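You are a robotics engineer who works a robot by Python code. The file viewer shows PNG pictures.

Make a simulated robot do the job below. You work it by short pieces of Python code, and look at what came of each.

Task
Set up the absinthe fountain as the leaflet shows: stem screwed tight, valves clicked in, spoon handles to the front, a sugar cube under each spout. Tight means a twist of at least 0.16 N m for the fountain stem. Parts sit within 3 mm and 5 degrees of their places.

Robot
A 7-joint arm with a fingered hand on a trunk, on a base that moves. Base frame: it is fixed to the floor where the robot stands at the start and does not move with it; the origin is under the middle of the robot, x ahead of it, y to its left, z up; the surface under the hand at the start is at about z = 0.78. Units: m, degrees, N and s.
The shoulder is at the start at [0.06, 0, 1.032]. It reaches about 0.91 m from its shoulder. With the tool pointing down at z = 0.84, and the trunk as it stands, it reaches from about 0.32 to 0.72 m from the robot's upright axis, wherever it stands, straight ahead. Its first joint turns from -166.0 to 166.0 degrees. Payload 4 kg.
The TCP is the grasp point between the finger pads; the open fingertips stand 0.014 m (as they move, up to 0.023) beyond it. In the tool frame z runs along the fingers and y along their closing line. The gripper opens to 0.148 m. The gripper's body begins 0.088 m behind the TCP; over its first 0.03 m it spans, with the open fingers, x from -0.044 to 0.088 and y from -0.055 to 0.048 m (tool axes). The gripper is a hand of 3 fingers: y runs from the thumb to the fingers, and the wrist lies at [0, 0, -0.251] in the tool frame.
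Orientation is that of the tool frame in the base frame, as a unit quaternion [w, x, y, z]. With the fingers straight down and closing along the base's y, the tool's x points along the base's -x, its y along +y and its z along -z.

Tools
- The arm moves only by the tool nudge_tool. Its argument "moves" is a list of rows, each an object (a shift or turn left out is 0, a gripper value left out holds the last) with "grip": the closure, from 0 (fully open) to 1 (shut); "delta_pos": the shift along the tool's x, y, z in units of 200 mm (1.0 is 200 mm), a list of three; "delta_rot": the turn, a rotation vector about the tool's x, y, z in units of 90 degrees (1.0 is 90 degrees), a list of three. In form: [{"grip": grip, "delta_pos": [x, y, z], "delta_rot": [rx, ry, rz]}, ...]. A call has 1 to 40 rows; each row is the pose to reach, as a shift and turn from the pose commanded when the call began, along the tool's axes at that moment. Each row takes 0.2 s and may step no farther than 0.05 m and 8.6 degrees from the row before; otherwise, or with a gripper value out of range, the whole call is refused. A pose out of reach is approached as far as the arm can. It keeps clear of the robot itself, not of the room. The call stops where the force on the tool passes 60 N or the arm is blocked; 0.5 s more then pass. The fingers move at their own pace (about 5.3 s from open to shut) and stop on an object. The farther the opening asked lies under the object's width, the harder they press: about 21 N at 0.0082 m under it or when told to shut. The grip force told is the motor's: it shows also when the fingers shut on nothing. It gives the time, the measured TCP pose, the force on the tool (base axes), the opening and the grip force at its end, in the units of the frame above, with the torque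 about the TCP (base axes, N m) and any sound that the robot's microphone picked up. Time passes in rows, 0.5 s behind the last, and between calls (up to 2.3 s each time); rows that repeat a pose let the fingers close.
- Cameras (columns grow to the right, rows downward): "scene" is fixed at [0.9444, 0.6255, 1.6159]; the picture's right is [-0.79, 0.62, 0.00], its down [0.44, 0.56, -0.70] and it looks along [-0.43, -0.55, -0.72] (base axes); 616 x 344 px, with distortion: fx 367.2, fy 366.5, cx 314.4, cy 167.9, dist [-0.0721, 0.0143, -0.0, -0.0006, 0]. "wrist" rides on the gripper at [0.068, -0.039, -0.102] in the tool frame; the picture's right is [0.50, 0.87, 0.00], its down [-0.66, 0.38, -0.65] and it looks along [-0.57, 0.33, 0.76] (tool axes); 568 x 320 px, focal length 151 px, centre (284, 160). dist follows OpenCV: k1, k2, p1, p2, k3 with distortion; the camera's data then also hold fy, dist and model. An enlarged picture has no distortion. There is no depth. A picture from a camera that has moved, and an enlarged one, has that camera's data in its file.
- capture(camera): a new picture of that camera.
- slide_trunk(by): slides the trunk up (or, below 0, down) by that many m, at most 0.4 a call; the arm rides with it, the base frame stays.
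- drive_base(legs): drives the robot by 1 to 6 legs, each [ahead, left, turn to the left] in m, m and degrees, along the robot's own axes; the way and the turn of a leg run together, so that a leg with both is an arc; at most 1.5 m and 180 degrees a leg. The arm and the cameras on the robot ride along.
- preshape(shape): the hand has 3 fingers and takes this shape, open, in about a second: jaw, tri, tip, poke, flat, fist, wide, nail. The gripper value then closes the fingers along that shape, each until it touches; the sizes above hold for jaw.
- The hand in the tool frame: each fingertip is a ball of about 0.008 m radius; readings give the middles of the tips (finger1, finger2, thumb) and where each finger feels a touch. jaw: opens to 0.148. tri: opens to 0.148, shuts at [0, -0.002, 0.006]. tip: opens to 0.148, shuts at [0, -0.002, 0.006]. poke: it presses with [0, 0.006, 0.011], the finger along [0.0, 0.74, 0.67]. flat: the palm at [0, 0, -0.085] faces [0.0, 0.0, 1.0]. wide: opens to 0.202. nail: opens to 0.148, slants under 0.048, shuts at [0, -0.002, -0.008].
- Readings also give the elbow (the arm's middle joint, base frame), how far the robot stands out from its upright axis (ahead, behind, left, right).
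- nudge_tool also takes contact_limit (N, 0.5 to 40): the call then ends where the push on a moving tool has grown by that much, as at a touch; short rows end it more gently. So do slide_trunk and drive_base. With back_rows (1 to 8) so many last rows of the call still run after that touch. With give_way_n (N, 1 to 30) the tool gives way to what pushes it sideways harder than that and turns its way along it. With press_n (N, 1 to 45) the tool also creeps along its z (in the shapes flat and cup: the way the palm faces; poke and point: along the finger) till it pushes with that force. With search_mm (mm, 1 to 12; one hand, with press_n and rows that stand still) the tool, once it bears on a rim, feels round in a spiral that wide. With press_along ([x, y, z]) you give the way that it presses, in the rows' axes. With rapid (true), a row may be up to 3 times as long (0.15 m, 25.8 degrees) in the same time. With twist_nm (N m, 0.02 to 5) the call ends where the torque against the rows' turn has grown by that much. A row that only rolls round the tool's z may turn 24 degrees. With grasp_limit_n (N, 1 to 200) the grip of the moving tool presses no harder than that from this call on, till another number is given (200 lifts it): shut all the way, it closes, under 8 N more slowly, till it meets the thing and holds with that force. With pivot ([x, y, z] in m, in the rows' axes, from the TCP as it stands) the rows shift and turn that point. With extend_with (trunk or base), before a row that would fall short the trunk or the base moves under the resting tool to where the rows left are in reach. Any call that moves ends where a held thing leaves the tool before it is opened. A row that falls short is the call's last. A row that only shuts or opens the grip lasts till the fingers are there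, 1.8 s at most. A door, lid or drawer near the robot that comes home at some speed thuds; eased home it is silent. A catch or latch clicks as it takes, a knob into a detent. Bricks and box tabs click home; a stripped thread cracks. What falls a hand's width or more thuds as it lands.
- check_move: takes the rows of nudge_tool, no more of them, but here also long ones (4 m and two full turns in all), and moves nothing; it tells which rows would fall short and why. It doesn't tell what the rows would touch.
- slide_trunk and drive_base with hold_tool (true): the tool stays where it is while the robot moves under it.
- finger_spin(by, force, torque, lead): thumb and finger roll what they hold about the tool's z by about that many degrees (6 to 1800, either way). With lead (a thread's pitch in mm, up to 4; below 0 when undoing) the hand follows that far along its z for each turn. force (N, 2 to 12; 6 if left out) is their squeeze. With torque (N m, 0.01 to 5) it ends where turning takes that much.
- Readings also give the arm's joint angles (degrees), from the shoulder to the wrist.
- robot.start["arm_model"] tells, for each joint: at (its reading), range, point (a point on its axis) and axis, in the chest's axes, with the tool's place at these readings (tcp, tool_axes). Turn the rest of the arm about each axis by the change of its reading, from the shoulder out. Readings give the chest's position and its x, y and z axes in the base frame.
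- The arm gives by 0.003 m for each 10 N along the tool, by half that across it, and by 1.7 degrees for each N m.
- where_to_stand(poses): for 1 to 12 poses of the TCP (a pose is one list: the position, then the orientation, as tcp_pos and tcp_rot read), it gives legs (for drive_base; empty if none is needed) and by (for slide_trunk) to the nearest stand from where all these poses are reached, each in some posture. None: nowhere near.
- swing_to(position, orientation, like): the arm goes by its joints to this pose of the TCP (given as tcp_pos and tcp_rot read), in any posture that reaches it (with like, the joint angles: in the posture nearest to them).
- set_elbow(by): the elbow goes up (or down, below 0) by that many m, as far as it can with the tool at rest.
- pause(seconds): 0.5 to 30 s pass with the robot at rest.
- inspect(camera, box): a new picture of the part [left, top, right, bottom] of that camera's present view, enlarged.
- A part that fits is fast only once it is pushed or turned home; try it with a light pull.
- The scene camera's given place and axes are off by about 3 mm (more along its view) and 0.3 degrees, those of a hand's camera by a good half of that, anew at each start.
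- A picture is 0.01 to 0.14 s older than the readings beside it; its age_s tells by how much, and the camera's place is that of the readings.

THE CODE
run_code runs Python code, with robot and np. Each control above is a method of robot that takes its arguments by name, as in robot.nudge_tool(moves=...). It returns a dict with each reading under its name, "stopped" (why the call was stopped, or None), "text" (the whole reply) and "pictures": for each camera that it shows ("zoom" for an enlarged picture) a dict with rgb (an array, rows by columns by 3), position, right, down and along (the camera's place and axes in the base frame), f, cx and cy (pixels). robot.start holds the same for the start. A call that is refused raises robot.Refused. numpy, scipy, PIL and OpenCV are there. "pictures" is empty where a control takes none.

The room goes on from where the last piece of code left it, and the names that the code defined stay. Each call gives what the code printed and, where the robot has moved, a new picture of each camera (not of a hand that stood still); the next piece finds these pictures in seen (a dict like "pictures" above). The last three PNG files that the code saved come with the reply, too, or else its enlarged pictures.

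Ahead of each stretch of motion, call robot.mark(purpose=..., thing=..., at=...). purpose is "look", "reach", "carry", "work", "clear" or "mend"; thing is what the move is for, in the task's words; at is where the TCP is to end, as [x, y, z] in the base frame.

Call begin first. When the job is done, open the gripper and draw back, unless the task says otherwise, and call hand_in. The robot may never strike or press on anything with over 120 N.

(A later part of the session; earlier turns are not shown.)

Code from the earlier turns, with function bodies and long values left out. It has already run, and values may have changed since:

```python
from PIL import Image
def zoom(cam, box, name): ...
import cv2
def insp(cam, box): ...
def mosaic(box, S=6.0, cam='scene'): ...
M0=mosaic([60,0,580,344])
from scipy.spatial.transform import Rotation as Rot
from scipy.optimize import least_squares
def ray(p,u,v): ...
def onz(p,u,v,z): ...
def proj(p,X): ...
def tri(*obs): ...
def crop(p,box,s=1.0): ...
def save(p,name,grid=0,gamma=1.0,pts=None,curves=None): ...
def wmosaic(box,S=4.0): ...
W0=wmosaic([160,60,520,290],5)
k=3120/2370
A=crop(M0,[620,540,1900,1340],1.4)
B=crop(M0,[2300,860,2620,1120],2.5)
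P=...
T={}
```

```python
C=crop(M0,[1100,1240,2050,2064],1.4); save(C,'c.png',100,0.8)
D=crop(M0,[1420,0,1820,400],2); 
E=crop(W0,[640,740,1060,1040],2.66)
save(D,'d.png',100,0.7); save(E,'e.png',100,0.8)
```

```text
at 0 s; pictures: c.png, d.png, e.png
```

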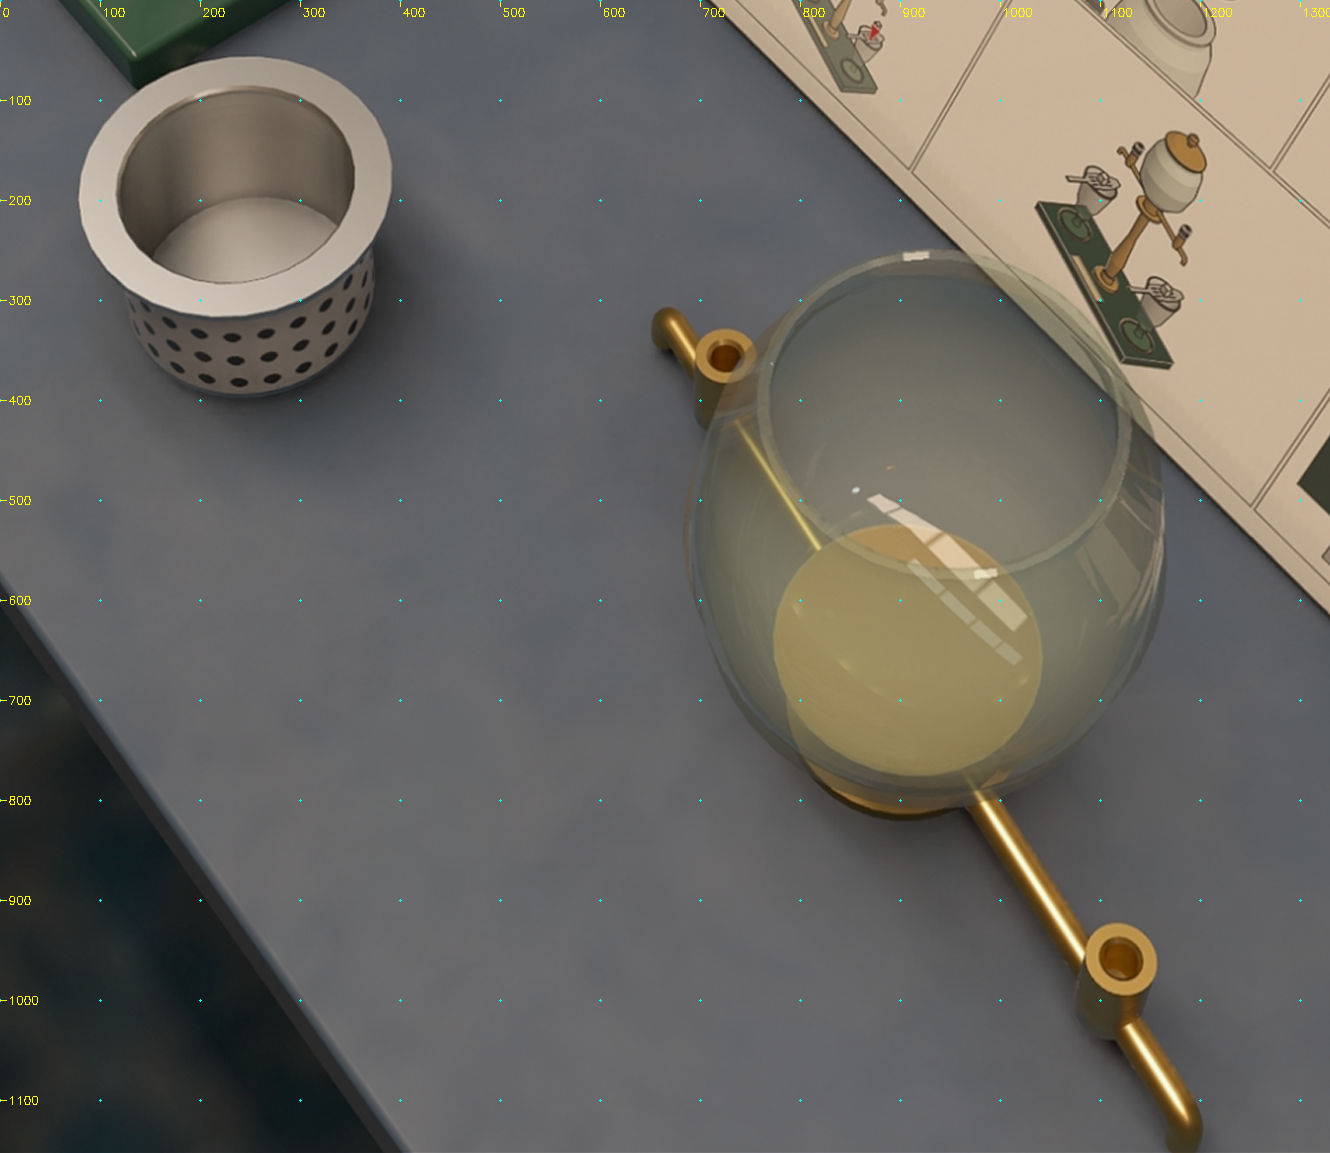

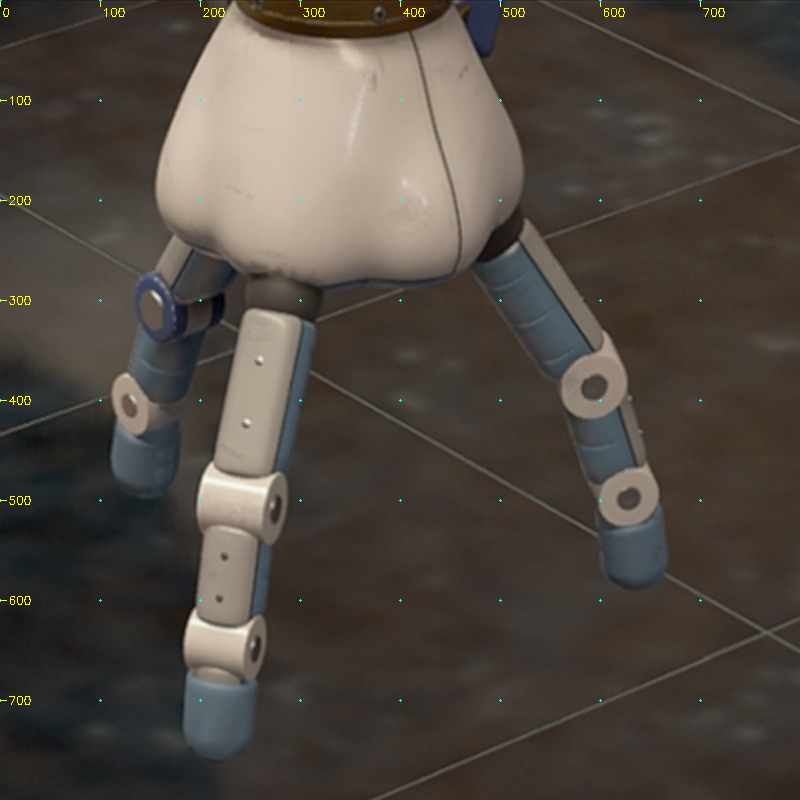

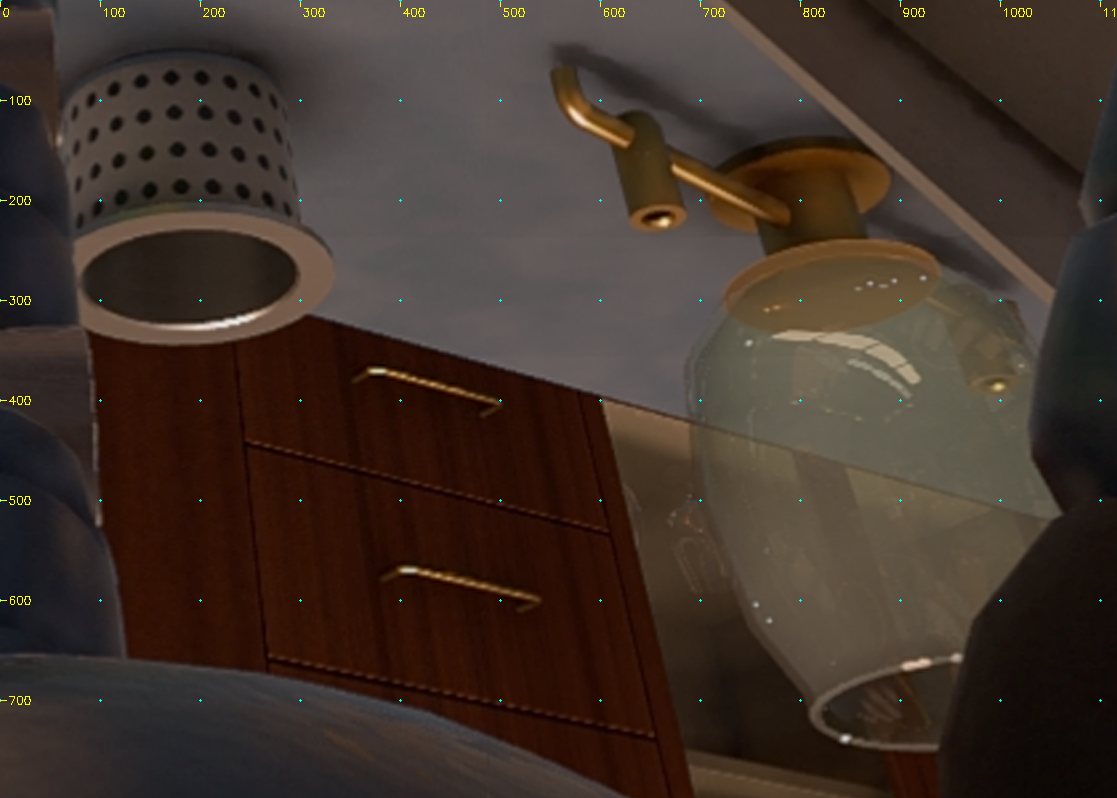

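```python
def circ(c,r,n=60):
    a=np.linspace(0,2*np.pi,n);return np.array(c)+np.stack([r*np.cos(a),r*np.sin(a),0*a],1)
def fitc(obs,x0,fix=None):
    fix=fix or {}
    free=[i for i in range(4) if i not in fix]
    def full(x):
        y=np.array(x0,float);y[free]=x
        for i,v in fix.items(): y[i]=v
        return y
    def res(x):
        y=full(x);o=[]
        for p,pts in obs:
            for u,v in pts:
                X=onz(p,u,v,y[2]);o.append(np.hypot(*(X[:2]-y[:2]))-y[3])
        return o
    s=least_squares(res,np.array(x0,float)[free],x_scale=0.01)
    return full(s.x),round(float(np.abs(s.fun).max()),4)
print('basket out',fitc([(C,[(79,195),(392,175),(245,57),(225,317),(120,280),(350,92)]),(E,[(334,268),(190,211),(185,345)])],[.7,.138,.84,.05]))
print('basket in',fitc([(C,[(117,192),(355,178),(243,86),(228,283)]),(E,[(300,272),(80,285),(190,229),(185,330)])],[.7,.138,.84,.04]))
print('bowl rim',fitc([(C,[(757,400),(1133,425),(925,249),(965,579),(810,525),(1085,310)]),(E,[(809,715),(915,750),(915,659)])],[.63,.365,.95,.045]))
print('bowl floor',fitc([(C,[(773,640),(1042,660),(900,524),(915,775)]),(E,[(723,298),(942,272),(850,239)])],[.63,.365,.83,.04]))
print('sock',onz(C,725,356,.828),onz(C,1121,959,.828),onz(C,1085,957,.828),onz(C,1100,957,.828),onz(C,1104,957,.828))
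print('spout',tri((C,665,343),(E,563,68)))
print('glassL rim',fitc([(A,[(1490,182),(1707,190),(1595,118),(1605,251)]),(W0,[(885,518),(1096,472),(1020,417),(960,571)])],[.27,-.03,.91,.04]))
print('glassL foot',fitc([(A,[(1491,432),(1580,494),(1520,477),(1520,390)]),(W0,[(835,352),(966,330),(915,284),(870,397)])],[.27,-.03,.785,.035]))
print('glassR rim',fitc([(A,[(63,125),(280,98),(190,50),(150,174)])],[.67,-.4,.91,.04],{2:.909}))
print('glassR foot',fitc([(A,[(166,373),(334,352),(232,417),(275,310)])],[.67,-.4,.785,.04],{2:.784}))
print('lid',fitc([(A,[(1315,655),(1440,755),(1360,728),(1360,585),(1520,583)]),(W0,[(766,553),(855,487),(820,597),(790,508)])],[.4,.036,.795,.05]))
print('ringR',fitc([(A,[(411,435),(622,412),(530,355),(500,494)]),(W0,[(193,577),(325,598),(240,544),(275,630)])],[.6,-.28,.803,.04]))
print('ringL',fitc([(A,[(780,835),(1018,818),(910,739),(888,918)]),(W0,[(564,703),(670,707),(590,678)])],[.6,-.01,.803,.04]))
print('ringL in',fitc([(A,[(791,835),(1006,818),(910,749),(888,909)])],[.6,-.01,.803,.04],{2:.803}))
# finger 2 joints (tool x=-..., base +x) ; finger 1 is at base -x,+y
tcp=np.array([0.2374,-0.2192,1.0399])
def onplane(p,u,v,X0,n):
    o,d=ray(p,u,v);return o+d*((X0-o)@n)/(d@n)
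er=np.array([-0.866,0.5,0]);n=np.array([0.5,0.866,0])
for nm,(u,v),off in [('j3',(628,497),.009),('j2',(594,386),.01),('j1',(492,228),0),('tip',(636,558),0)]:
    X=onplane(D,u,v,tcp+n*off,n)-tcp;print(nm,X@er,-X[2])
print(tri((D,274,507),(W0,1272,408)))
```

```text
basket out (array([0.6977, 0.137 , 0.8444, 0.0469]), 0.0007)
basket in (array([0.6976, 0.137 , 0.8445, 0.0357]), 0.0002)
bowl rim (array([0.6309, 0.3654, 0.9475, 0.0465]), 0.0015)
bowl floor (array([0.6298, 0.3654, 0.8218, 0.037 ]), 0.001)
sock [0.6138 0.2666 0.828 ] [0.6475 0.4634 0.828 ] [0.6543 0.4574 0.828 ] [0.6513 0.4597 0.828 ] [0.6505 0.4604 0.828 ]
spout (array([0.6074, 0.2331, 0.7864]), [0.0007, 0.0007])
glassL rim (array([ 0.2708, -0.0285,  0.9109,  0.0409]), 0.0015)
glassL foot (array([ 0.27  , -0.0288,  0.7838,  0.0346]), 0.001)
glassR rim (array([ 0.6707, -0.4048,  0.909 ,  0.0404]), 0.0002)
glassR foot (array([ 0.6714, -0.4023,  0.784 ,  0.034 ]), 0.0001)
lid (array([0.3968, 0.0385, 0.7906, 0.0495]), 0.0011)
ringR (array([ 0.6114, -0.279 ,  0.8039,  0.0415]), 0.0009)
ringL (array([ 0.6091, -0.008 ,  0.804 ,  0.0412]), 0.0001)
ringL in (array([ 0.6091, -0.0084,  0.803 ,  0.0371]), 0.0003)
j3 0.07711042093544425 -0.0178927361277752
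j2 0.06569645166304137 -0.04976064442648975
j1 0.03886945480568487 -0.08863863622866641
tip 0.08277225161115762 0.004503969065871916
(array([ 0.2111, -0.2139,  1.0739]), [0.0455, 0.0455])
at 0 s; pictures: none, as the robot has not moved
```

```python
W1=wmosaic([270,0,568,170],3.5)
save(W1,'a.png',100,0.6)
for z in (.80,.83,.86):
    print(z,[onz(W0,u,v,z)[:2] for u,v in [(1010,20),(987,180),(1030,330),(1120,405),(1420,408),(1600,370)]])
    print(z,[onz(M0,u*k,v*k,z)[:2] for u,v in [(1480,390),(1400,470),(1378,570),(1700,700),(1900,610),(2003,470)]])
bc=np.array([.6305,.3653,0])
prof=[(.037,.042),(.056,.07),(.063,.105),(.058,.14),(.0465,.1675)]
save(crop(C,[620,200,1250,900],1),'b.png',0,0.8,curves=[circ(bc+[0,0,.78+h],r) for r,h in prof])
save(crop(E,[500,30,1110,790],1),'c.png',0,0.7,curves=[circ(bc+[0,0,.78+h],r) for r,h in prof])
```

```text
0.8 [array([ 0.1383, -0.1021]), array([ 0.1853, -0.0632]), array([0.2263, 0.0124]), array([0.2328, 0.0912]), array([0.1523, 0.2348]), array([0.0926, 0.2905])]
0.8 [array([-0.0457, -0.1811]), array([ 0.0903, -0.1395]), array([ 0.1935, -0.0567]), array([0.1145, 0.1892]), array([-0.0802,  0.2188]), array([-0.298 ,  0.1665])]
0.83 [array([ 0.1411, -0.1158]), array([ 0.1841, -0.0803]), array([ 0.2214, -0.0113]), array([0.2274, 0.0607]), array([0.1538, 0.1918]), array([0.0994, 0.2427])]
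0.83 [array([-0.0093, -0.1514]), array([ 0.1217, -0.1114]), array([ 0.2211, -0.0317]), array([0.145 , 0.2053]), array([-0.0426,  0.2337]), array([-0.2523,  0.1834])]
0.86 [array([ 0.1439, -0.1295]), array([ 0.1828, -0.0973]), array([ 0.2166, -0.0349]), array([0.222 , 0.0302]), array([0.1554, 0.1487]), array([0.1062, 0.1948])]
0.86 [array([ 0.0271, -0.1218]), array([ 0.1532, -0.0833]), array([ 0.2487, -0.0066]), array([0.1755, 0.2213]), array([-0.0049,  0.2487]), array([-0.2066,  0.2002])]
at 0 s; pictures: a.png, b.png, c.png
```

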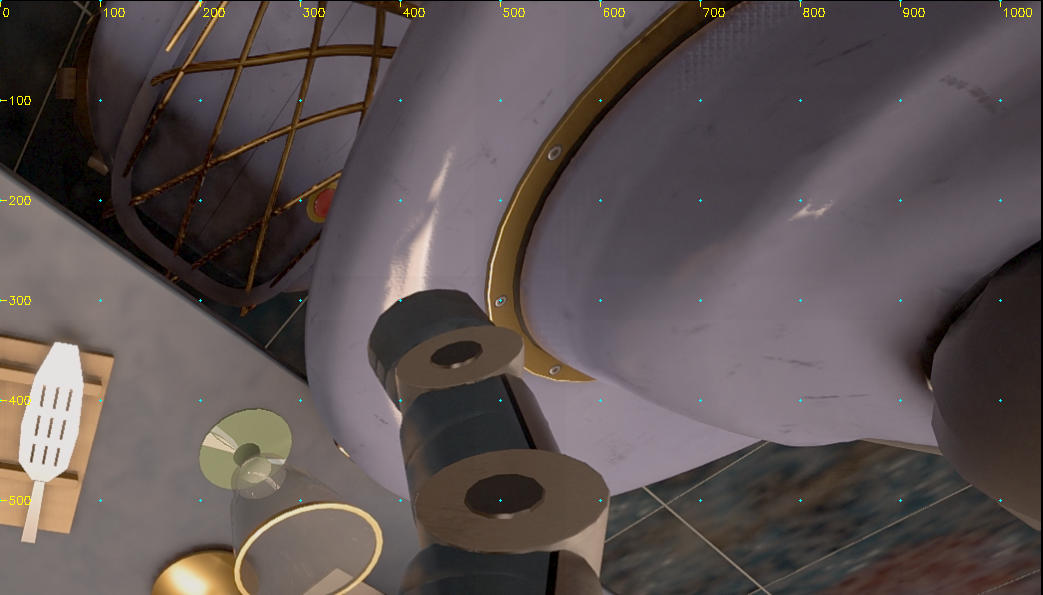

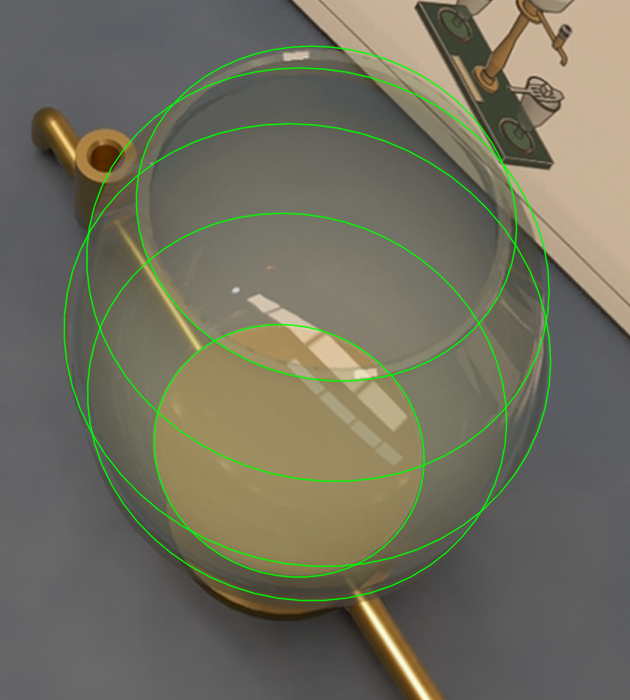

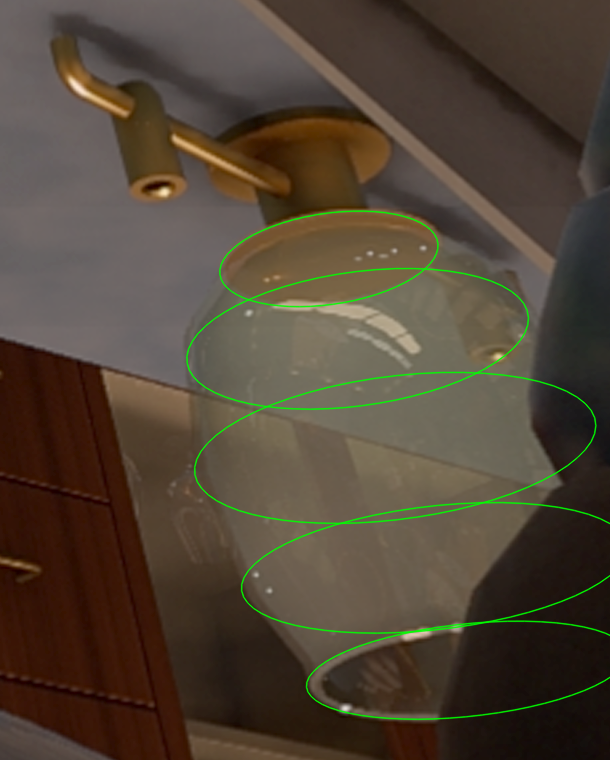

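```python
AM=robot.start['arm_model']
def fk(q):
    R=np.eye(3);t=np.zeros(3);pts=[]
    for i in range(7):
        a=np.array(AM['axis'][i]);a=a/np.linalg.norm(a);p=np.array(AM['point'][i])
        pts.append(R@p+t)
        Ri=Rot.from_rotvec(a*np.radians(q[i]-AM['at'][i])).as_matrix()
        t=t+R@(p-Ri@p);R=R@Ri
    return R@np.array(AM['tcp'])+t,R@np.array(AM['tool_axes']).T,pts
for j4 in (2,8,12,20,30,40):
    q=list(AM['at']);q[3]=j4;_,_,pts=fk(q);print(j4,np.linalg.norm(pts[5]-pts[1]))
R0=np.diag([-1.,1,-1])
def Rz(a): return Rot.from_euler('z',a,degrees=True).as_matrix()
def Rdown(yaw): return Rz(yaw)@R0
def q2R(q): return Rot.from_quat([q[1],q[2],q[3],q[0]]).as_matrix()
def R2q(R):
    x,y,z,w=Rot.from_matrix(R).as_quat();return [float(w),float(x),float(y),float(z)]
class St: pass
st=St(); st.r=robot.start; st.P=np.array(st.r['tcp_pos']); st.R=q2R(st.r['tcp_rot']); st.g=0.0
def mP(): return np.array(st.r['tcp_pos'])
def mR(): return q2R(st.r['tcp_rot'])
def sync(): st.P=mP(); st.R=mR()
def yawof(R):
    M=R@R0.T; return np.degrees(np.arctan2(M[1,0]-M[0,1],M[0,0]+M[1,1]))
SKIP=('elbow','trunk travel','robot x','stands out','chest axes','shape','tcp_rot','time_s')
def show(r=None,full=False):
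    r=r or st.r
    print(' | '.join(l for l in r['text'].split('\n') if full or not l.startswith(SKIP)))
    print('  yaw %.2f z-axis'%yawof(mR()),mR()[:,2],'cmd-meas mm',(st.P-mP())*1000)
def mkrows(poses):
    rows=[]
    for P,R,g in poses:
        row=dict(delta_pos=[float(x) for x in st.R.T@(np.array(P)-st.P)/0.2],delta_rot=[float(x) for x in Rot.from_matrix(st.R.T@R).as_rotvec()/(np.pi/2)])
        if g is not None: row['grip']=float(g)
        rows.append(row)
    return rows
def slerp(Ra,Rb,s): return Ra@Rot.from_rotvec(s*Rot.from_matrix(Ra.T@Rb).as_rotvec()).as_matrix()
def ang(Ra,Rb): return np.degrees(Rot.from_matrix(Ra.T@Rb).magnitude())
def plan(wps,v=0.04,w=7.5,g=None,blend=0.04,ramp=2.5):
    W=[(st.P,st.R)]
    for P,R in wps: W.append((np.array(P,float),W[-1][1] if R is None else R))
    L=[max(np.linalg.norm(W[i+1][0]-W[i][0]),ang(W[i][1],W[i+1][1])*v/w,1e-6) for i in range(len(W)-1)]
    lerp=lambda a,b,s:(a[0]+(b[0]-a[0])*s,slerp(a[1],b[1],s))
    dense=[];cur=W[0]
    bl=blend if hasattr(blend,'__len__') else [blend]*len(W)
    for i in range(1,len(W)):
        if i<len(W)-1:
            b=min(bl[i-1],L[i-1]/2,L[i]/2)
            a=lerp(W[i],W[i-1],b/L[i-1]);c=lerp(W[i],W[i+1],b/L[i])
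            dense+=[lerp(cur,a,s) for s in np.linspace(0,1,8,endpoint=False)]
            dense+=[lerp(lerp(a,W[i],s),lerp(W[i],c,s),s) for s in np.linspace(0,1,12,endpoint=False)]
            cur=c
        else: dense+=[lerp(cur,W[i],s) for s in np.linspace(0,1,8)]
    c=np.r_[0,np.cumsum([max(np.linalg.norm(dense[i+1][0]-dense[i][0])/v,ang(dense[i][1],dense[i+1][1])/w,1e-9) for i in range(len(dense)-1)])]
    n=max(2,int(np.ceil(c[-1]+min(ramp,c[-1]+0.5))))
    rp=min(ramp,n/2)
    tt=np.linspace(0,n,n*50+1);vel=np.minimum(1,np.minimum(tt,n-tt)/rp);ss=np.cumsum(vel);ss=ss/ss[-1]*c[-1]
    out=[]
    for i in range(1,n+1):
        s=ss[i*50];j=min(np.searchsorted(c,s,side='right')-1,len(dense)-2)
        P,R=lerp(dense[j],dense[j+1],np.clip((s-c[j])/(c[j+1]-c[j]),0,1));out.append((P,R,g))
    return out
def run(poses,quiet=False,keep=False,**kw):
    assert len(poses)<=40,len(poses)
    r=robot.nudge_tool(moves=mkrows(poses),**kw);st.r=r
    for p in poses:
        if p[2] is not None: st.g=p[2]
    if (r['stopped'] or 'press_n' in kw or 'give_way_n' in kw) and not keep: sync()
    else: st.P=np.array(poses[-1][0],float);st.R=poses[-1][1]
    if not quiet: show()
    return r
def chk(poses):
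    print(len(poses),'rows:',robot.check_move(moves=mkrows(poses))['text'])
def hold(n,g=None): return [(st.P,st.R,g)]*n
def mark(purpose,thing,at): robot.mark(purpose=purpose,thing=thing,at=[round(float(x),4) for x in at])
print(robot.where_to_stand(poses=[[.2625,.3675,1.01]+R2q(Rdown(0)),[.611,-.143,1.03]+R2q(Rdown(0)),[.63,.365,.89]+R2q(Rdown(0)),[.611,-.143,1.256]+R2q(Rdown(0)),[.698,.137,.85]+R2q(Rdown(0)),[.611,-.243,1.12]+R2q(Rdown(0))])['text'])
```

```text
2 0.6612106255033151
8 0.6635271145285646
12 0.6640616450517198
20 0.6627048180438044
30 0.656472586730448
40 0.6452462493592924
legs: [[0.15, 0.15, 0.0]]
by: 0.1
at 0 s; pictures: scene, wrist
```

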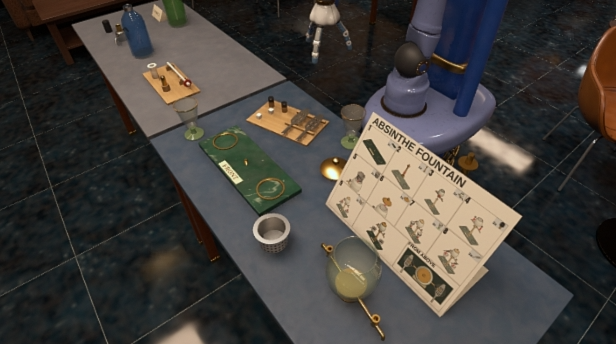

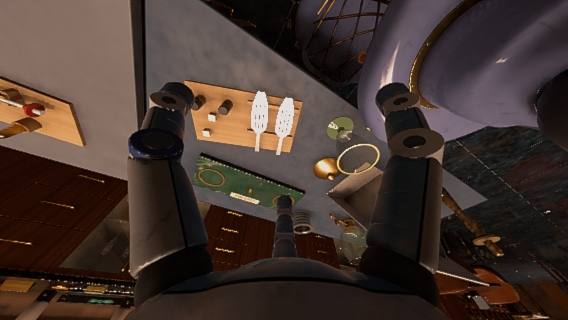

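```python
mark('reach','fountain stem',[.2625,.3675,1.01])
st.r=robot.slide_trunk(by=0.12);sync();show(full=True)
M1=mosaic([310,30,500,170]);save(M1,'a.png',100,0.7)
W1=wmosaic([250,0,568,200],3.5);save(W1,'b.png',100,0.6)
```

```text
time_s: 2.0 | tcp_pos: [0.2372, -0.2195, 1.1595] | tcp_rot: [0.0, 0.0, 1.0, -0.001] | force: [-0.3, -0.2, 0.4] | torque: [-0.01, -0.01, 0.0] | grip_width: 0.1477 | grip_force: 0.2 | shape: jaw | fingertips: [[0.0711, 0.0415, 0.0064], [-0.0709, 0.041, 0.0066], [-0.0006, -0.0817, 0.0065]] | joint angles: [12.2, -14.4, -32.5, 122.2, -8.2, 70.2, -131.0] | elbow: [0.0051, -0.0074, 1.4864] | trunk travel left (down, up): [-0.587, 0.003] | robot x, y, heading: [0.0, -0.0005, -0.1] | stands out: [0.321, 0.285, 0.332, 0.31] | chest position: [0.0001, 0.0014, 1.1517] | chest axes: [[1.0, 0.0, 0.0001], [0.0, 1.0, 0.0], [-0.0001, 0.0, 1.0]]
  yaw 0.00 z-axis [ 0.    -0.002 -1.   ] cmd-meas mm [0. 0. 0.]
at 2 s; pictures: scene, wrist, a.png, b.png
```

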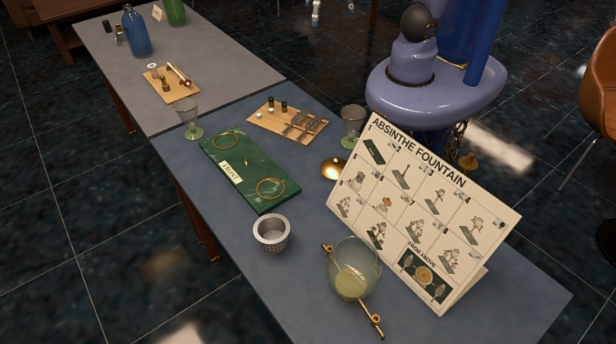

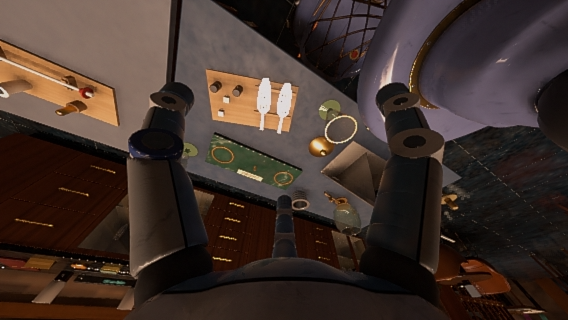

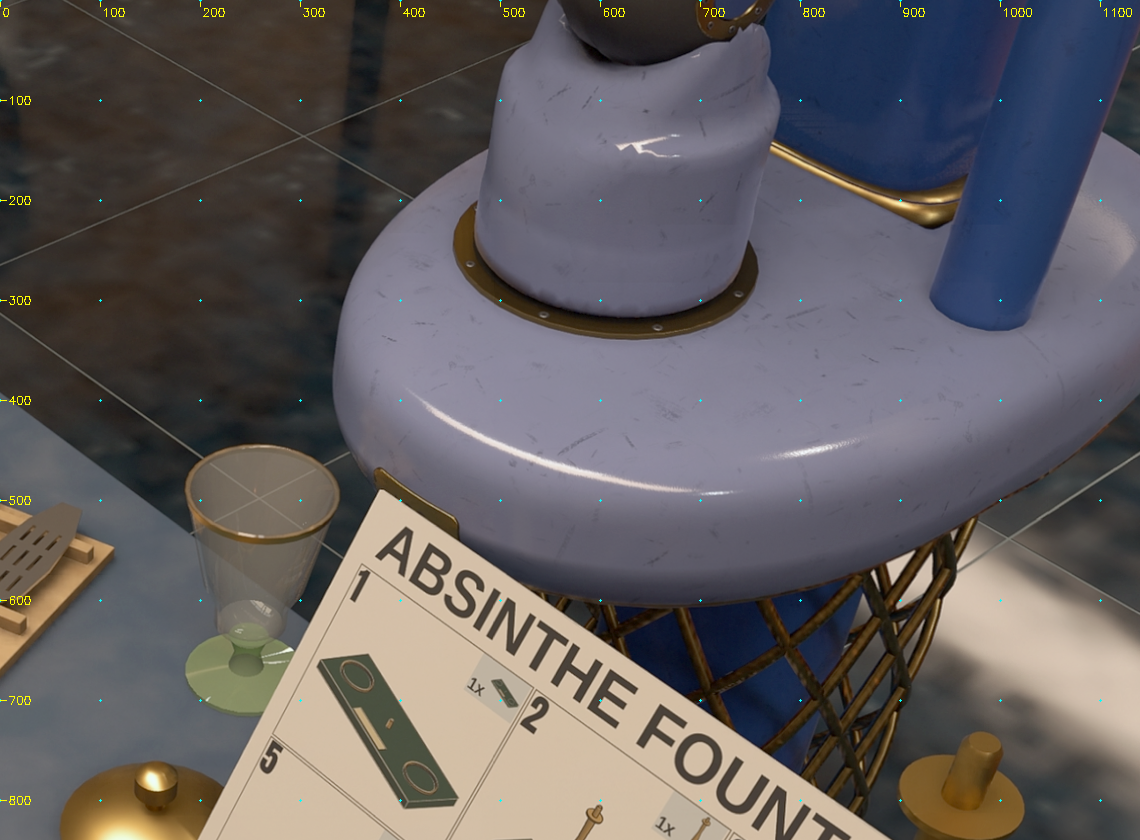

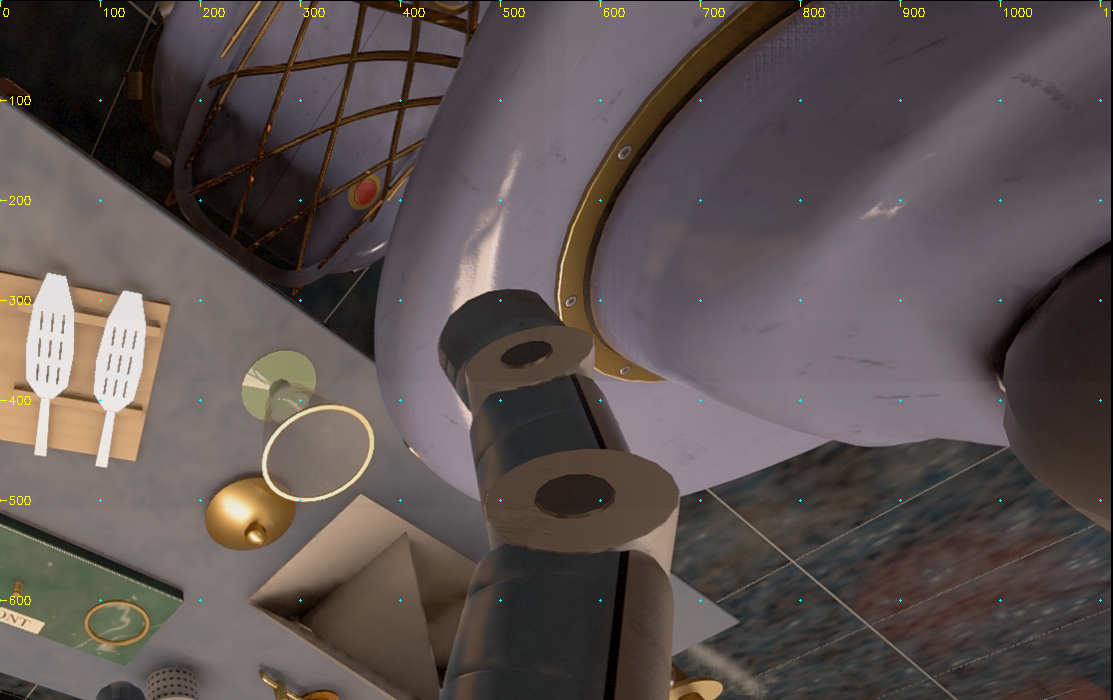

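```python
for uv in [(975,520),(905,700),(865,780),(545,595),(760,607),(865,600),(590,630)]:
    print(uv,[onz(M1,*uv,z)[:2] for z in (.9,.85,.78,.7,.6)])
for uv in [(375,335),(385,220),(440,100),(300,290),(168,205),(210,80)]:
    print(uv,[onz(W1,*uv,z)[:2] for z in (.9,.78,.6,.45,.3)])
print(tri((M1,378,475),(W1,407,445)))
print('glassL rim',fitc([(M1,[(185,490),(340,496),(262,444),(268,540)]),(W1,[(262,462),(375,443),(330,405),(305,502)])],[.27,-.03,.91,.04]))
```

```text
(975, 520) [array([-0.015 ,  0.2109]), array([-0.082,  0.182]), array([-0.1759,  0.1414]), array([-0.2831,  0.0951]), array([-0.4171,  0.0372])]
(905, 700) [array([0.1303, 0.2737]), array([0.0735, 0.2491]), array([-0.0061,  0.2147]), array([-0.0971,  0.1754]), array([-0.2108,  0.1262])]
(865, 780) [array([0.1906, 0.2957]), array([0.138 , 0.2727]), array([0.0643, 0.2404]), array([-0.02  ,  0.2036]), array([-0.1253,  0.1575])]
(545, 595) [array([0.2075, 0.1132]), array([0.156 , 0.0775]), array([0.084 , 0.0274]), array([ 0.0016, -0.0299]), array([-0.1013, -0.1014])]
(760, 607) [array([0.1298, 0.1864]), array([0.0729, 0.1557]), array([-0.0068,  0.1128]), array([-0.0978,  0.0637]), array([-0.2116,  0.0024])]
(865, 600) [array([0.0839, 0.2156]), array([0.0238, 0.187 ]), array([-0.0603,  0.1469]), array([-0.1565,  0.1011]), array([-0.2767,  0.0438])]
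(590, 630) [array([0.2101, 0.1455]), array([0.1588, 0.112 ]), array([0.087, 0.065]), array([0.005 , 0.0114]), array([-0.0976, -0.0557])]
(375, 335) [array([ 0.1871, -0.0522]), array([0.1923, 0.0157]), array([0.2002, 0.1177]), array([0.2068, 0.2027]), array([0.2134, 0.2876])]
(385, 220) [array([ 0.1383, -0.0973]), array([ 0.1274, -0.0442]), array([0.1111, 0.0353]), array([0.0975, 0.1017]), array([0.0839, 0.168 ])]
(440, 100) [array([ 0.0871, -0.114 ]), array([ 0.0592, -0.0665]), array([0.0175, 0.0048]), array([-0.0174,  0.0642]), array([-0.0522,  0.1236])]
(300, 290) [array([ 0.1913, -0.1143]), array([ 0.1979, -0.0668]), array([0.2079, 0.0043]), array([0.2162, 0.0636]), array([0.2245, 0.1229])]
(168, 205) [array([ 0.1954, -0.2109]), array([ 0.2034, -0.1954]), array([ 0.2154, -0.1722]), array([ 0.2254, -0.1529]), array([ 0.2354, -0.1336])]
(210, 80) [array([ 0.1403, -0.2217]), array([ 0.1301, -0.2098]), array([ 0.1148, -0.192 ]), array([ 0.102 , -0.1772]), array([ 0.0892, -0.1624])]
(array([0.2284, 0.0116, 0.9248]), [0.0004, 0.0004])
glassL rim (array([ 0.2712, -0.028 ,  0.9111,  0.041 ]), 0.0012)
at 2 s; pictures: none, as the robot has not moved
```

```python
mark('reach','fountain stem',[.2625,.3675,1.01])
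st.r=robot.drive_base(legs=[[0.0,0.05,0],[0.06,0.06,0]]);sync();show(full=True)
```

```text
time_s: 4.1 | tcp_pos: [0.2983, -0.1089, 1.1601] | tcp_rot: [0.0, 0.0, 1.0, -0.001] | force: [-0.2, 0.0, -0.2] | torque: [0.03, -0.03, 0.01] | grip_width: 0.1477 | grip_force: 0.1 | shape: jaw | fingertips: [[0.0711, 0.0415, 0.0064], [-0.0709, 0.041, 0.0066], [-0.0006, -0.0817, 0.0065]] | joint angles: [12.2, -14.5, -32.5, 122.2, -8.2, 70.3, -131.0] | elbow: [0.0599, 0.1029, 1.4843] | trunk travel left (down, up): [-0.587, 0.003] | robot x, y, heading: [0.0631, 0.1097, -0.2] | stands out: [0.321, 0.345, 0.332, 0.31] | chest position: [0.0585, 0.1097, 1.1524] | chest axes: [[1.0, 0.0, 0.0001], [0.0, 1.0, 0.0001], [-0.0001, -0.0001, 1.0]]
  yaw 0.00 z-axis [ 0.    -0.002 -1.   ] cmd-meas mm [0. 0. 0.]
at 4 s; pictures: scene, wrist
```

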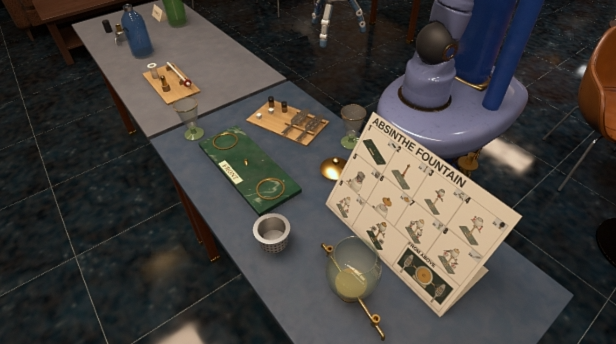

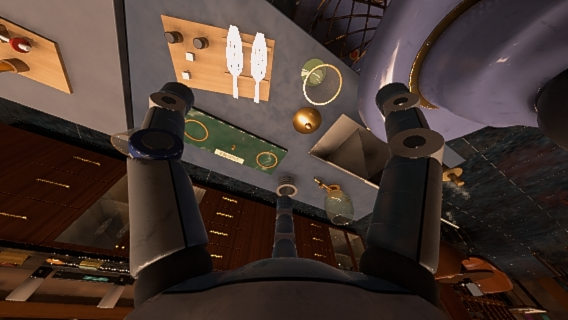

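```python
W2=wmosaic([130,0,480,230],4)
ps=plan([([.40,.0,1.15],Rdown(0)),([.40,.25,1.13],None),([.2625,.3675,1.115],None),([.2625,.3675,1.065],None)],g=0.6,blend=[.12,.09,.03])
chk(ps)
mark('reach','fountain stem',[.2625,.3675,1.01])
run(ps)
```

```text
18 rows: every row is in reach
fingertips at the last pose, as now bent (base frame): [[0.191, 0.409, 1.06], [0.333, 0.409, 1.06], [0.262, 0.286, 1.06]]
tcp_pos: [0.2613, 0.3663, 1.0653] | force: [-0.8, 0.7, 0.4] | torque: [0.01, 0.02, 0.0] | grip_width: 0.0584 | grip_force: 0.0 | fingertips: [[0.0328, 0.0183, 0.0055], [-0.0332, 0.0193, 0.0062], [-0.0004, -0.0384, 0.0066]] | joint angles: [-26.9, -3.7, 33.0, 131.7, 2.6, 51.5, -31.7] | joints allow a turn about the tool's z of: [220.0, -140.0] | chest position: [0.0585, 0.1098, 1.1524]
  yaw 0.00 z-axis [ 0.    -0.002 -1.   ] cmd-meas mm [ 1.2  1.2 -0.3]
at 8 s; pictures: scene, wrist, 103_zoom.png, 104_zoom.png, 105_zoom.png
```

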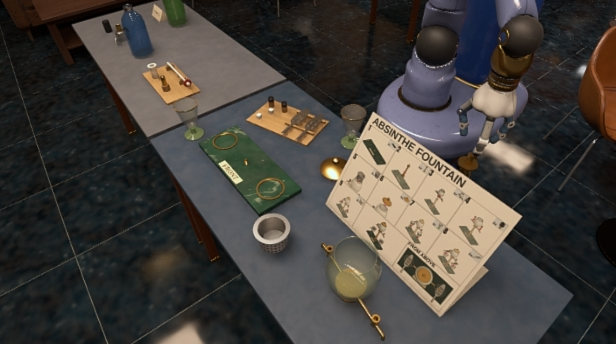

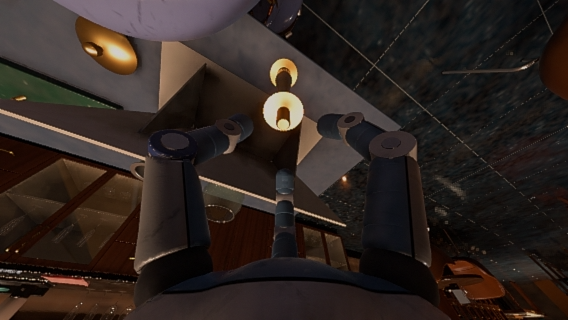

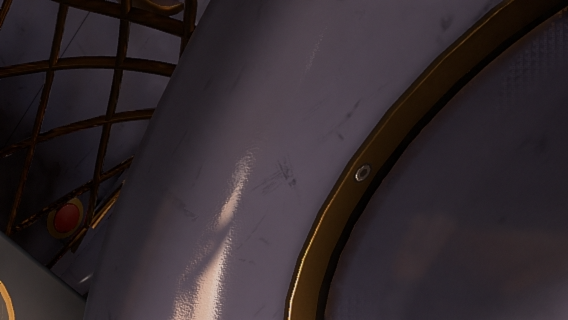

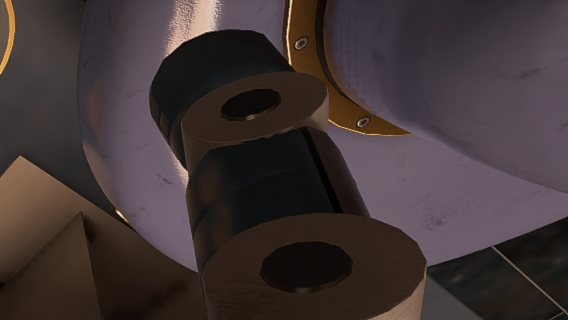

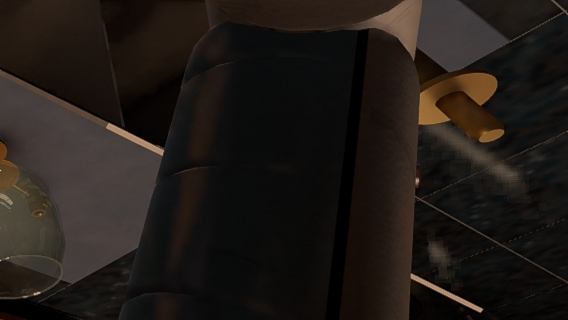

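```python
W3=wmosaic([237,50,331,150],6);save(W3,'a.png',50,1.0)
M2=mosaic([440,80,540,180]);M2c=crop(M2,[0,0,600,600],1.6)
def tips(r=None):
    r=r or st.r
    return np.array(r['tcp_pos'])+np.array(r['fingertips'])@q2R(r['tcp_rot']).T
save(M2c,'b.png',100,0.7,pts=tips())
r_open06=st.r
```

```text
at 8 s; pictures: a.png, b.png
```

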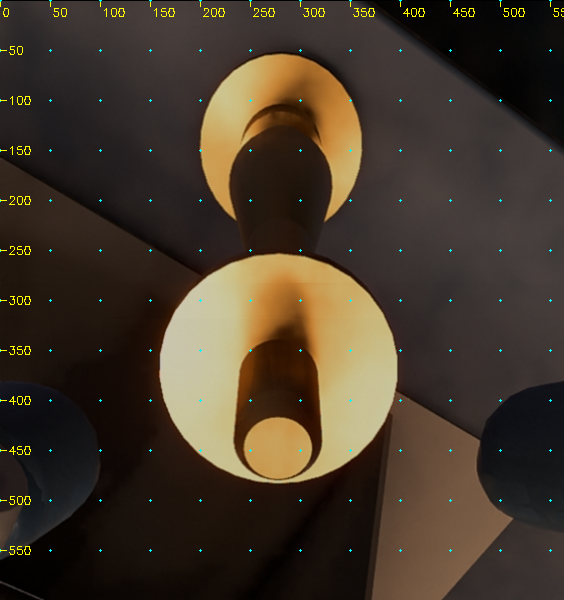

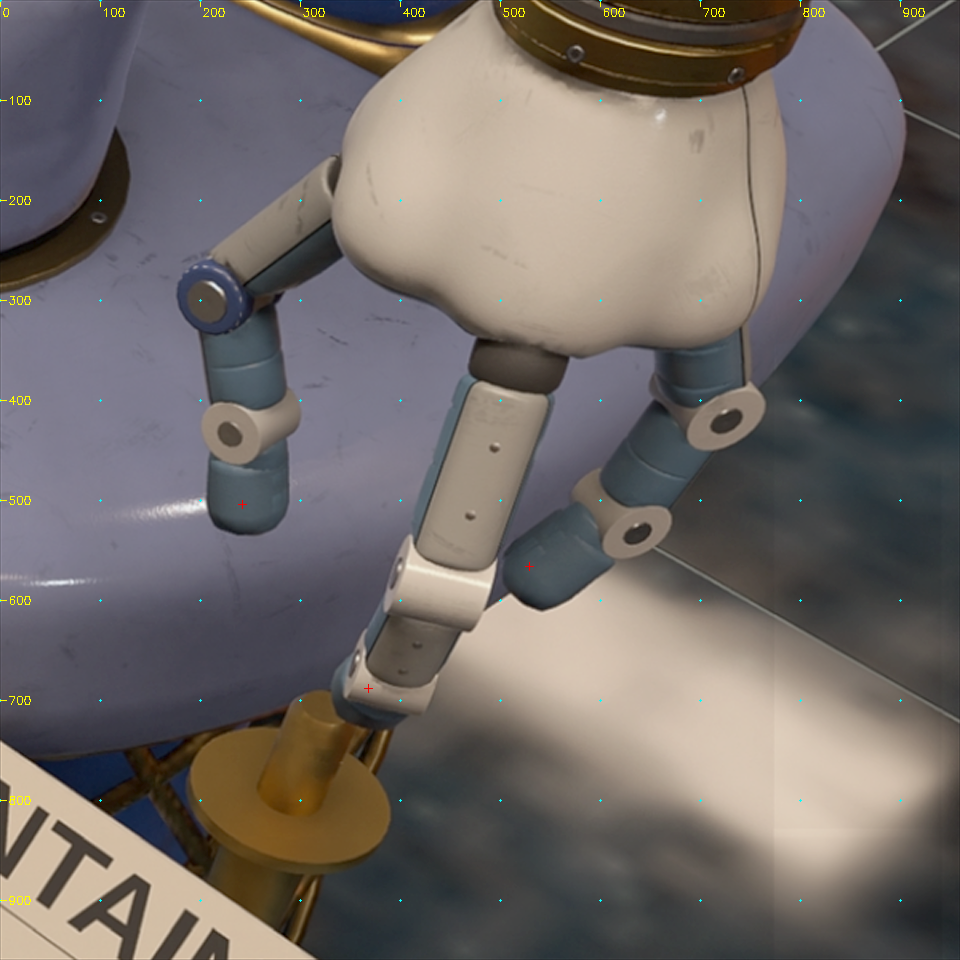

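```python
print(tri((W3,278,448),(B,461,155)), tri((W3,278,448),(W0,1697,971)))
print('disk',fitc([(W3,[(160,368),(397,368),(279,253),(279,483)]),(B,[(247,260),(561,320),(360,187),(450,400)])],[.26,.367,.99,.025]))
print('foot',fitc([(W3,[(200,145),(362,145),(281,53),(234,218),(325,221)])],[.26,.367,.79,.025],{2:.786}))
print('pin',fitc([(W3,[(239,375),(318,375),(279,339)])],[.26,.367,.79,.025],{2:.992}))
def joints(p,r,az,side,uvs):
    P=np.array(r['tcp_pos']);R=q2R(r['tcp_rot'])
    er=R@np.array([np.cos(np.radians(az)),np.sin(np.radians(az)),0]);n=np.cross(R[:,2],er)
    if n@(np.array(p['position'])-P)<0:n=-n
    for (u,v),off in uvs:
        X=onplane(p,u,v,P+n*off,n)-P;print(round(X@er,4),round(X@R[:,2],4))
joints(M2c,st.r,30,1,[((726,420),.0105),((637,532),.0095)])
joints(seen['wrist'],st.r,30,1,[((392,143),.0105),((350,118.5),.0095)])
joints(W0,robot.start,30,1,[((1272,408),.0105),((1202,206),.0095)])
```

```text
(array([0.2621, 0.367 , 1.0198]), [0.0006, 0.0006]) (array([0.261 , 0.3668, 1.023 ]), [0.0005, 0.0005])
disk (array([0.2621, 0.3671, 0.9896, 0.0243]), 0.0006)
foot (array([0.261 , 0.3677, 0.786 , 0.0303]), 0.0001)
pin (array([0.261 , 0.3671, 0.992 , 0.008 ]), 0.0)
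0.0601 -0.0452
0.0525 -0.0118
0.0613 -0.0492
0.054 -0.0162
0.0672 -0.0521
0.079 -0.0196
at 8 s; pictures: none, as the robot has not moved
```

```python
def gw(w): return 1-w/0.148
def off(): return st.P-mP()
tgt=np.array([.2615,.3673,1.009])+off()
mark('reach','fountain stem',tgt)
ps=plan([(tgt,None)],v=0.02,g=gw(.028))
ps+=[(tgt,st.R,1.0)]*3
run(ps,grasp_limit_n=18)
```

```text
tcp_pos: [0.2624, 0.3689, 1.0097] | force: [-0.5, 1.3, -0.5] | mean force: [-0.17, 0.38, 0.09] | torque: [-0.02, -0.01, 0.0] | grip_width: 0.015 | grip_force: 12.2 | fingertips: [[0.0081, 0.0051, 0.0055], [-0.0098, 0.0058, 0.0046], [0.0, -0.0162, 0.0052]] | touch: [[0.0061, 0.0021, 0.0056], [-0.0061, 0.0031, 0.005], [-0.0001, -0.0111, 0.0047]] | joint angles: [-28.2, 4.8, 34.0, 136.2, -4.2, 39.9, -24.6] | joints allow a turn about the tool's z of: [200.0, -150.0] | chest position: [0.0585, 0.1099, 1.1524]
  yaw 0.00 z-axis [ 0.    -0.002 -1.   ] cmd-meas mm [ 0.3 -0.4 -1. ]
at 11 s; pictures: scene, wrist
```

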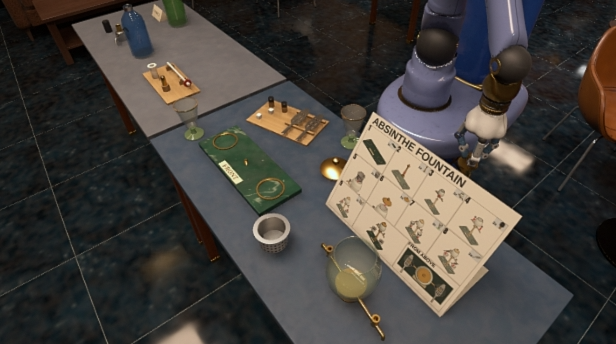

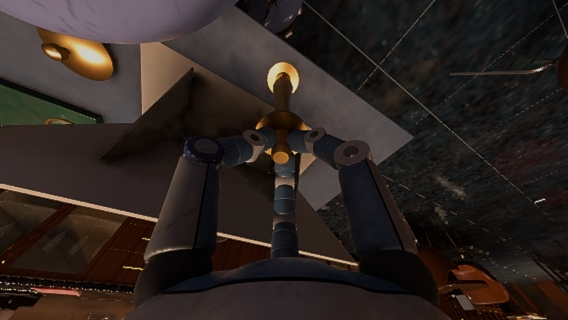

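```python
W4=wmosaic([220,50,350,190],6);save(W4,'a.png',50,0.8,pts=tips())
print(st.r['text'])
```

```text
time_s: 11.4
tcp_pos: [0.2624, 0.3689, 1.0097]
tcp_rot: [0.0, 0.0, 1.0, -0.001]
force: [-0.5, 1.3, -0.5]
mean force: [-0.17, 0.38, 0.09]
torque: [-0.02, -0.01, 0.0]
grip_width: 0.015
grip_force: 12.2
shape: jaw
fingertips: [[0.0081, 0.0051, 0.0055], [-0.0098, 0.0058, 0.0046], [0.0, -0.0162, 0.0052]]
touch: [[0.0061, 0.0021, 0.0056], [-0.0061, 0.0031, 0.005], [-0.0001, -0.0111, 0.0047]]
joint angles: [-28.2, 4.8, 34.0, 136.2, -4.2, 39.9, -24.6]
elbow: [0.1622, 0.155, 1.4827]
joints allow a turn about the tool's z of: [200.0, -150.0]
trunk travel left (down, up): [-0.587, 0.003]
robot x, y, heading: [0.0629, 0.1095, -0.2]
stands out: [0.261, 0.345, 0.332, 0.305]
chest position: [0.0585, 0.1099, 1.1524]
chest axes: [[1.0, 0.0, 0.0], [0.0, 1.0, -0.0002], [0.0, 0.0002, 1.0]]
at 11 s; pictures: a.png
```

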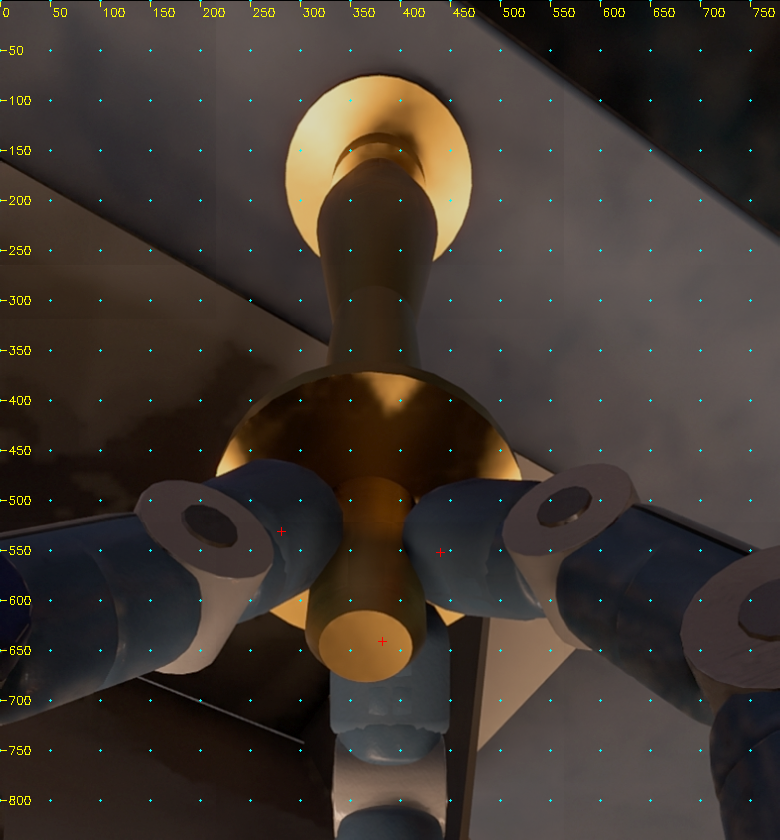

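```python
stud=np.array([.6105,-.1432,.82])
p0=st.P.copy()
ps=plan([([p0[0],p0[1],1.325],Rdown(0)),([.46,.10,1.32],Rdown(20)),([stud[0],stud[1],1.17],Rdown(40)),([stud[0],stud[1],1.066],None)],v=0.035,blend=[.04,.08,.06],ramp=3)
chk(ps)
mark('carry','fountain stem',[stud[0],stud[1],1.04])
run(ps)
M3=mosaic([205,40,300,190]);save(M3,'a.png',50,0.8,pts=[stud])
W5=wmosaic([220,50,350,190],6);save(W5,'b.png',50,0.8)
```

```text
33 rows: every row is in reach
fingertips at the last pose, as now bent (base frame): [[0.599, -0.144, 1.061], [0.614, -0.132, 1.061], [0.62, -0.155, 1.061]]
tcp_pos: [0.6099, -0.1427, 1.0642] | force: [0.2, 0.5, -4.9] | torque: [0.0, 0.01, 0.0] | grip_width: 0.015 | grip_force: 18.0 | fingertips: [[0.0096, 0.005, 0.0053], [-0.01, 0.0056, 0.0056], [0.0, -0.0162, 0.0052]] | touch: [[0.0048, 0.0007, 0.0048], [-0.0063, 0.0025, 0.0051], [-0.0011, -0.0118, 0.0061]] | joint angles: [17.7, 38.7, -16.2, 72.8, 11.0, 69.9, -164.1] | joints allow a turn about the tool's z of: [360.0, -10.0] | chest position: [0.059, 0.1094, 1.1524]
  yaw 39.77 z-axis [ 0.005   0.0039 -1.    ] cmd-meas mm [ 0.6 -0.5  1.8]
at 18 s; pictures: scene, wrist, a.png, b.png
```

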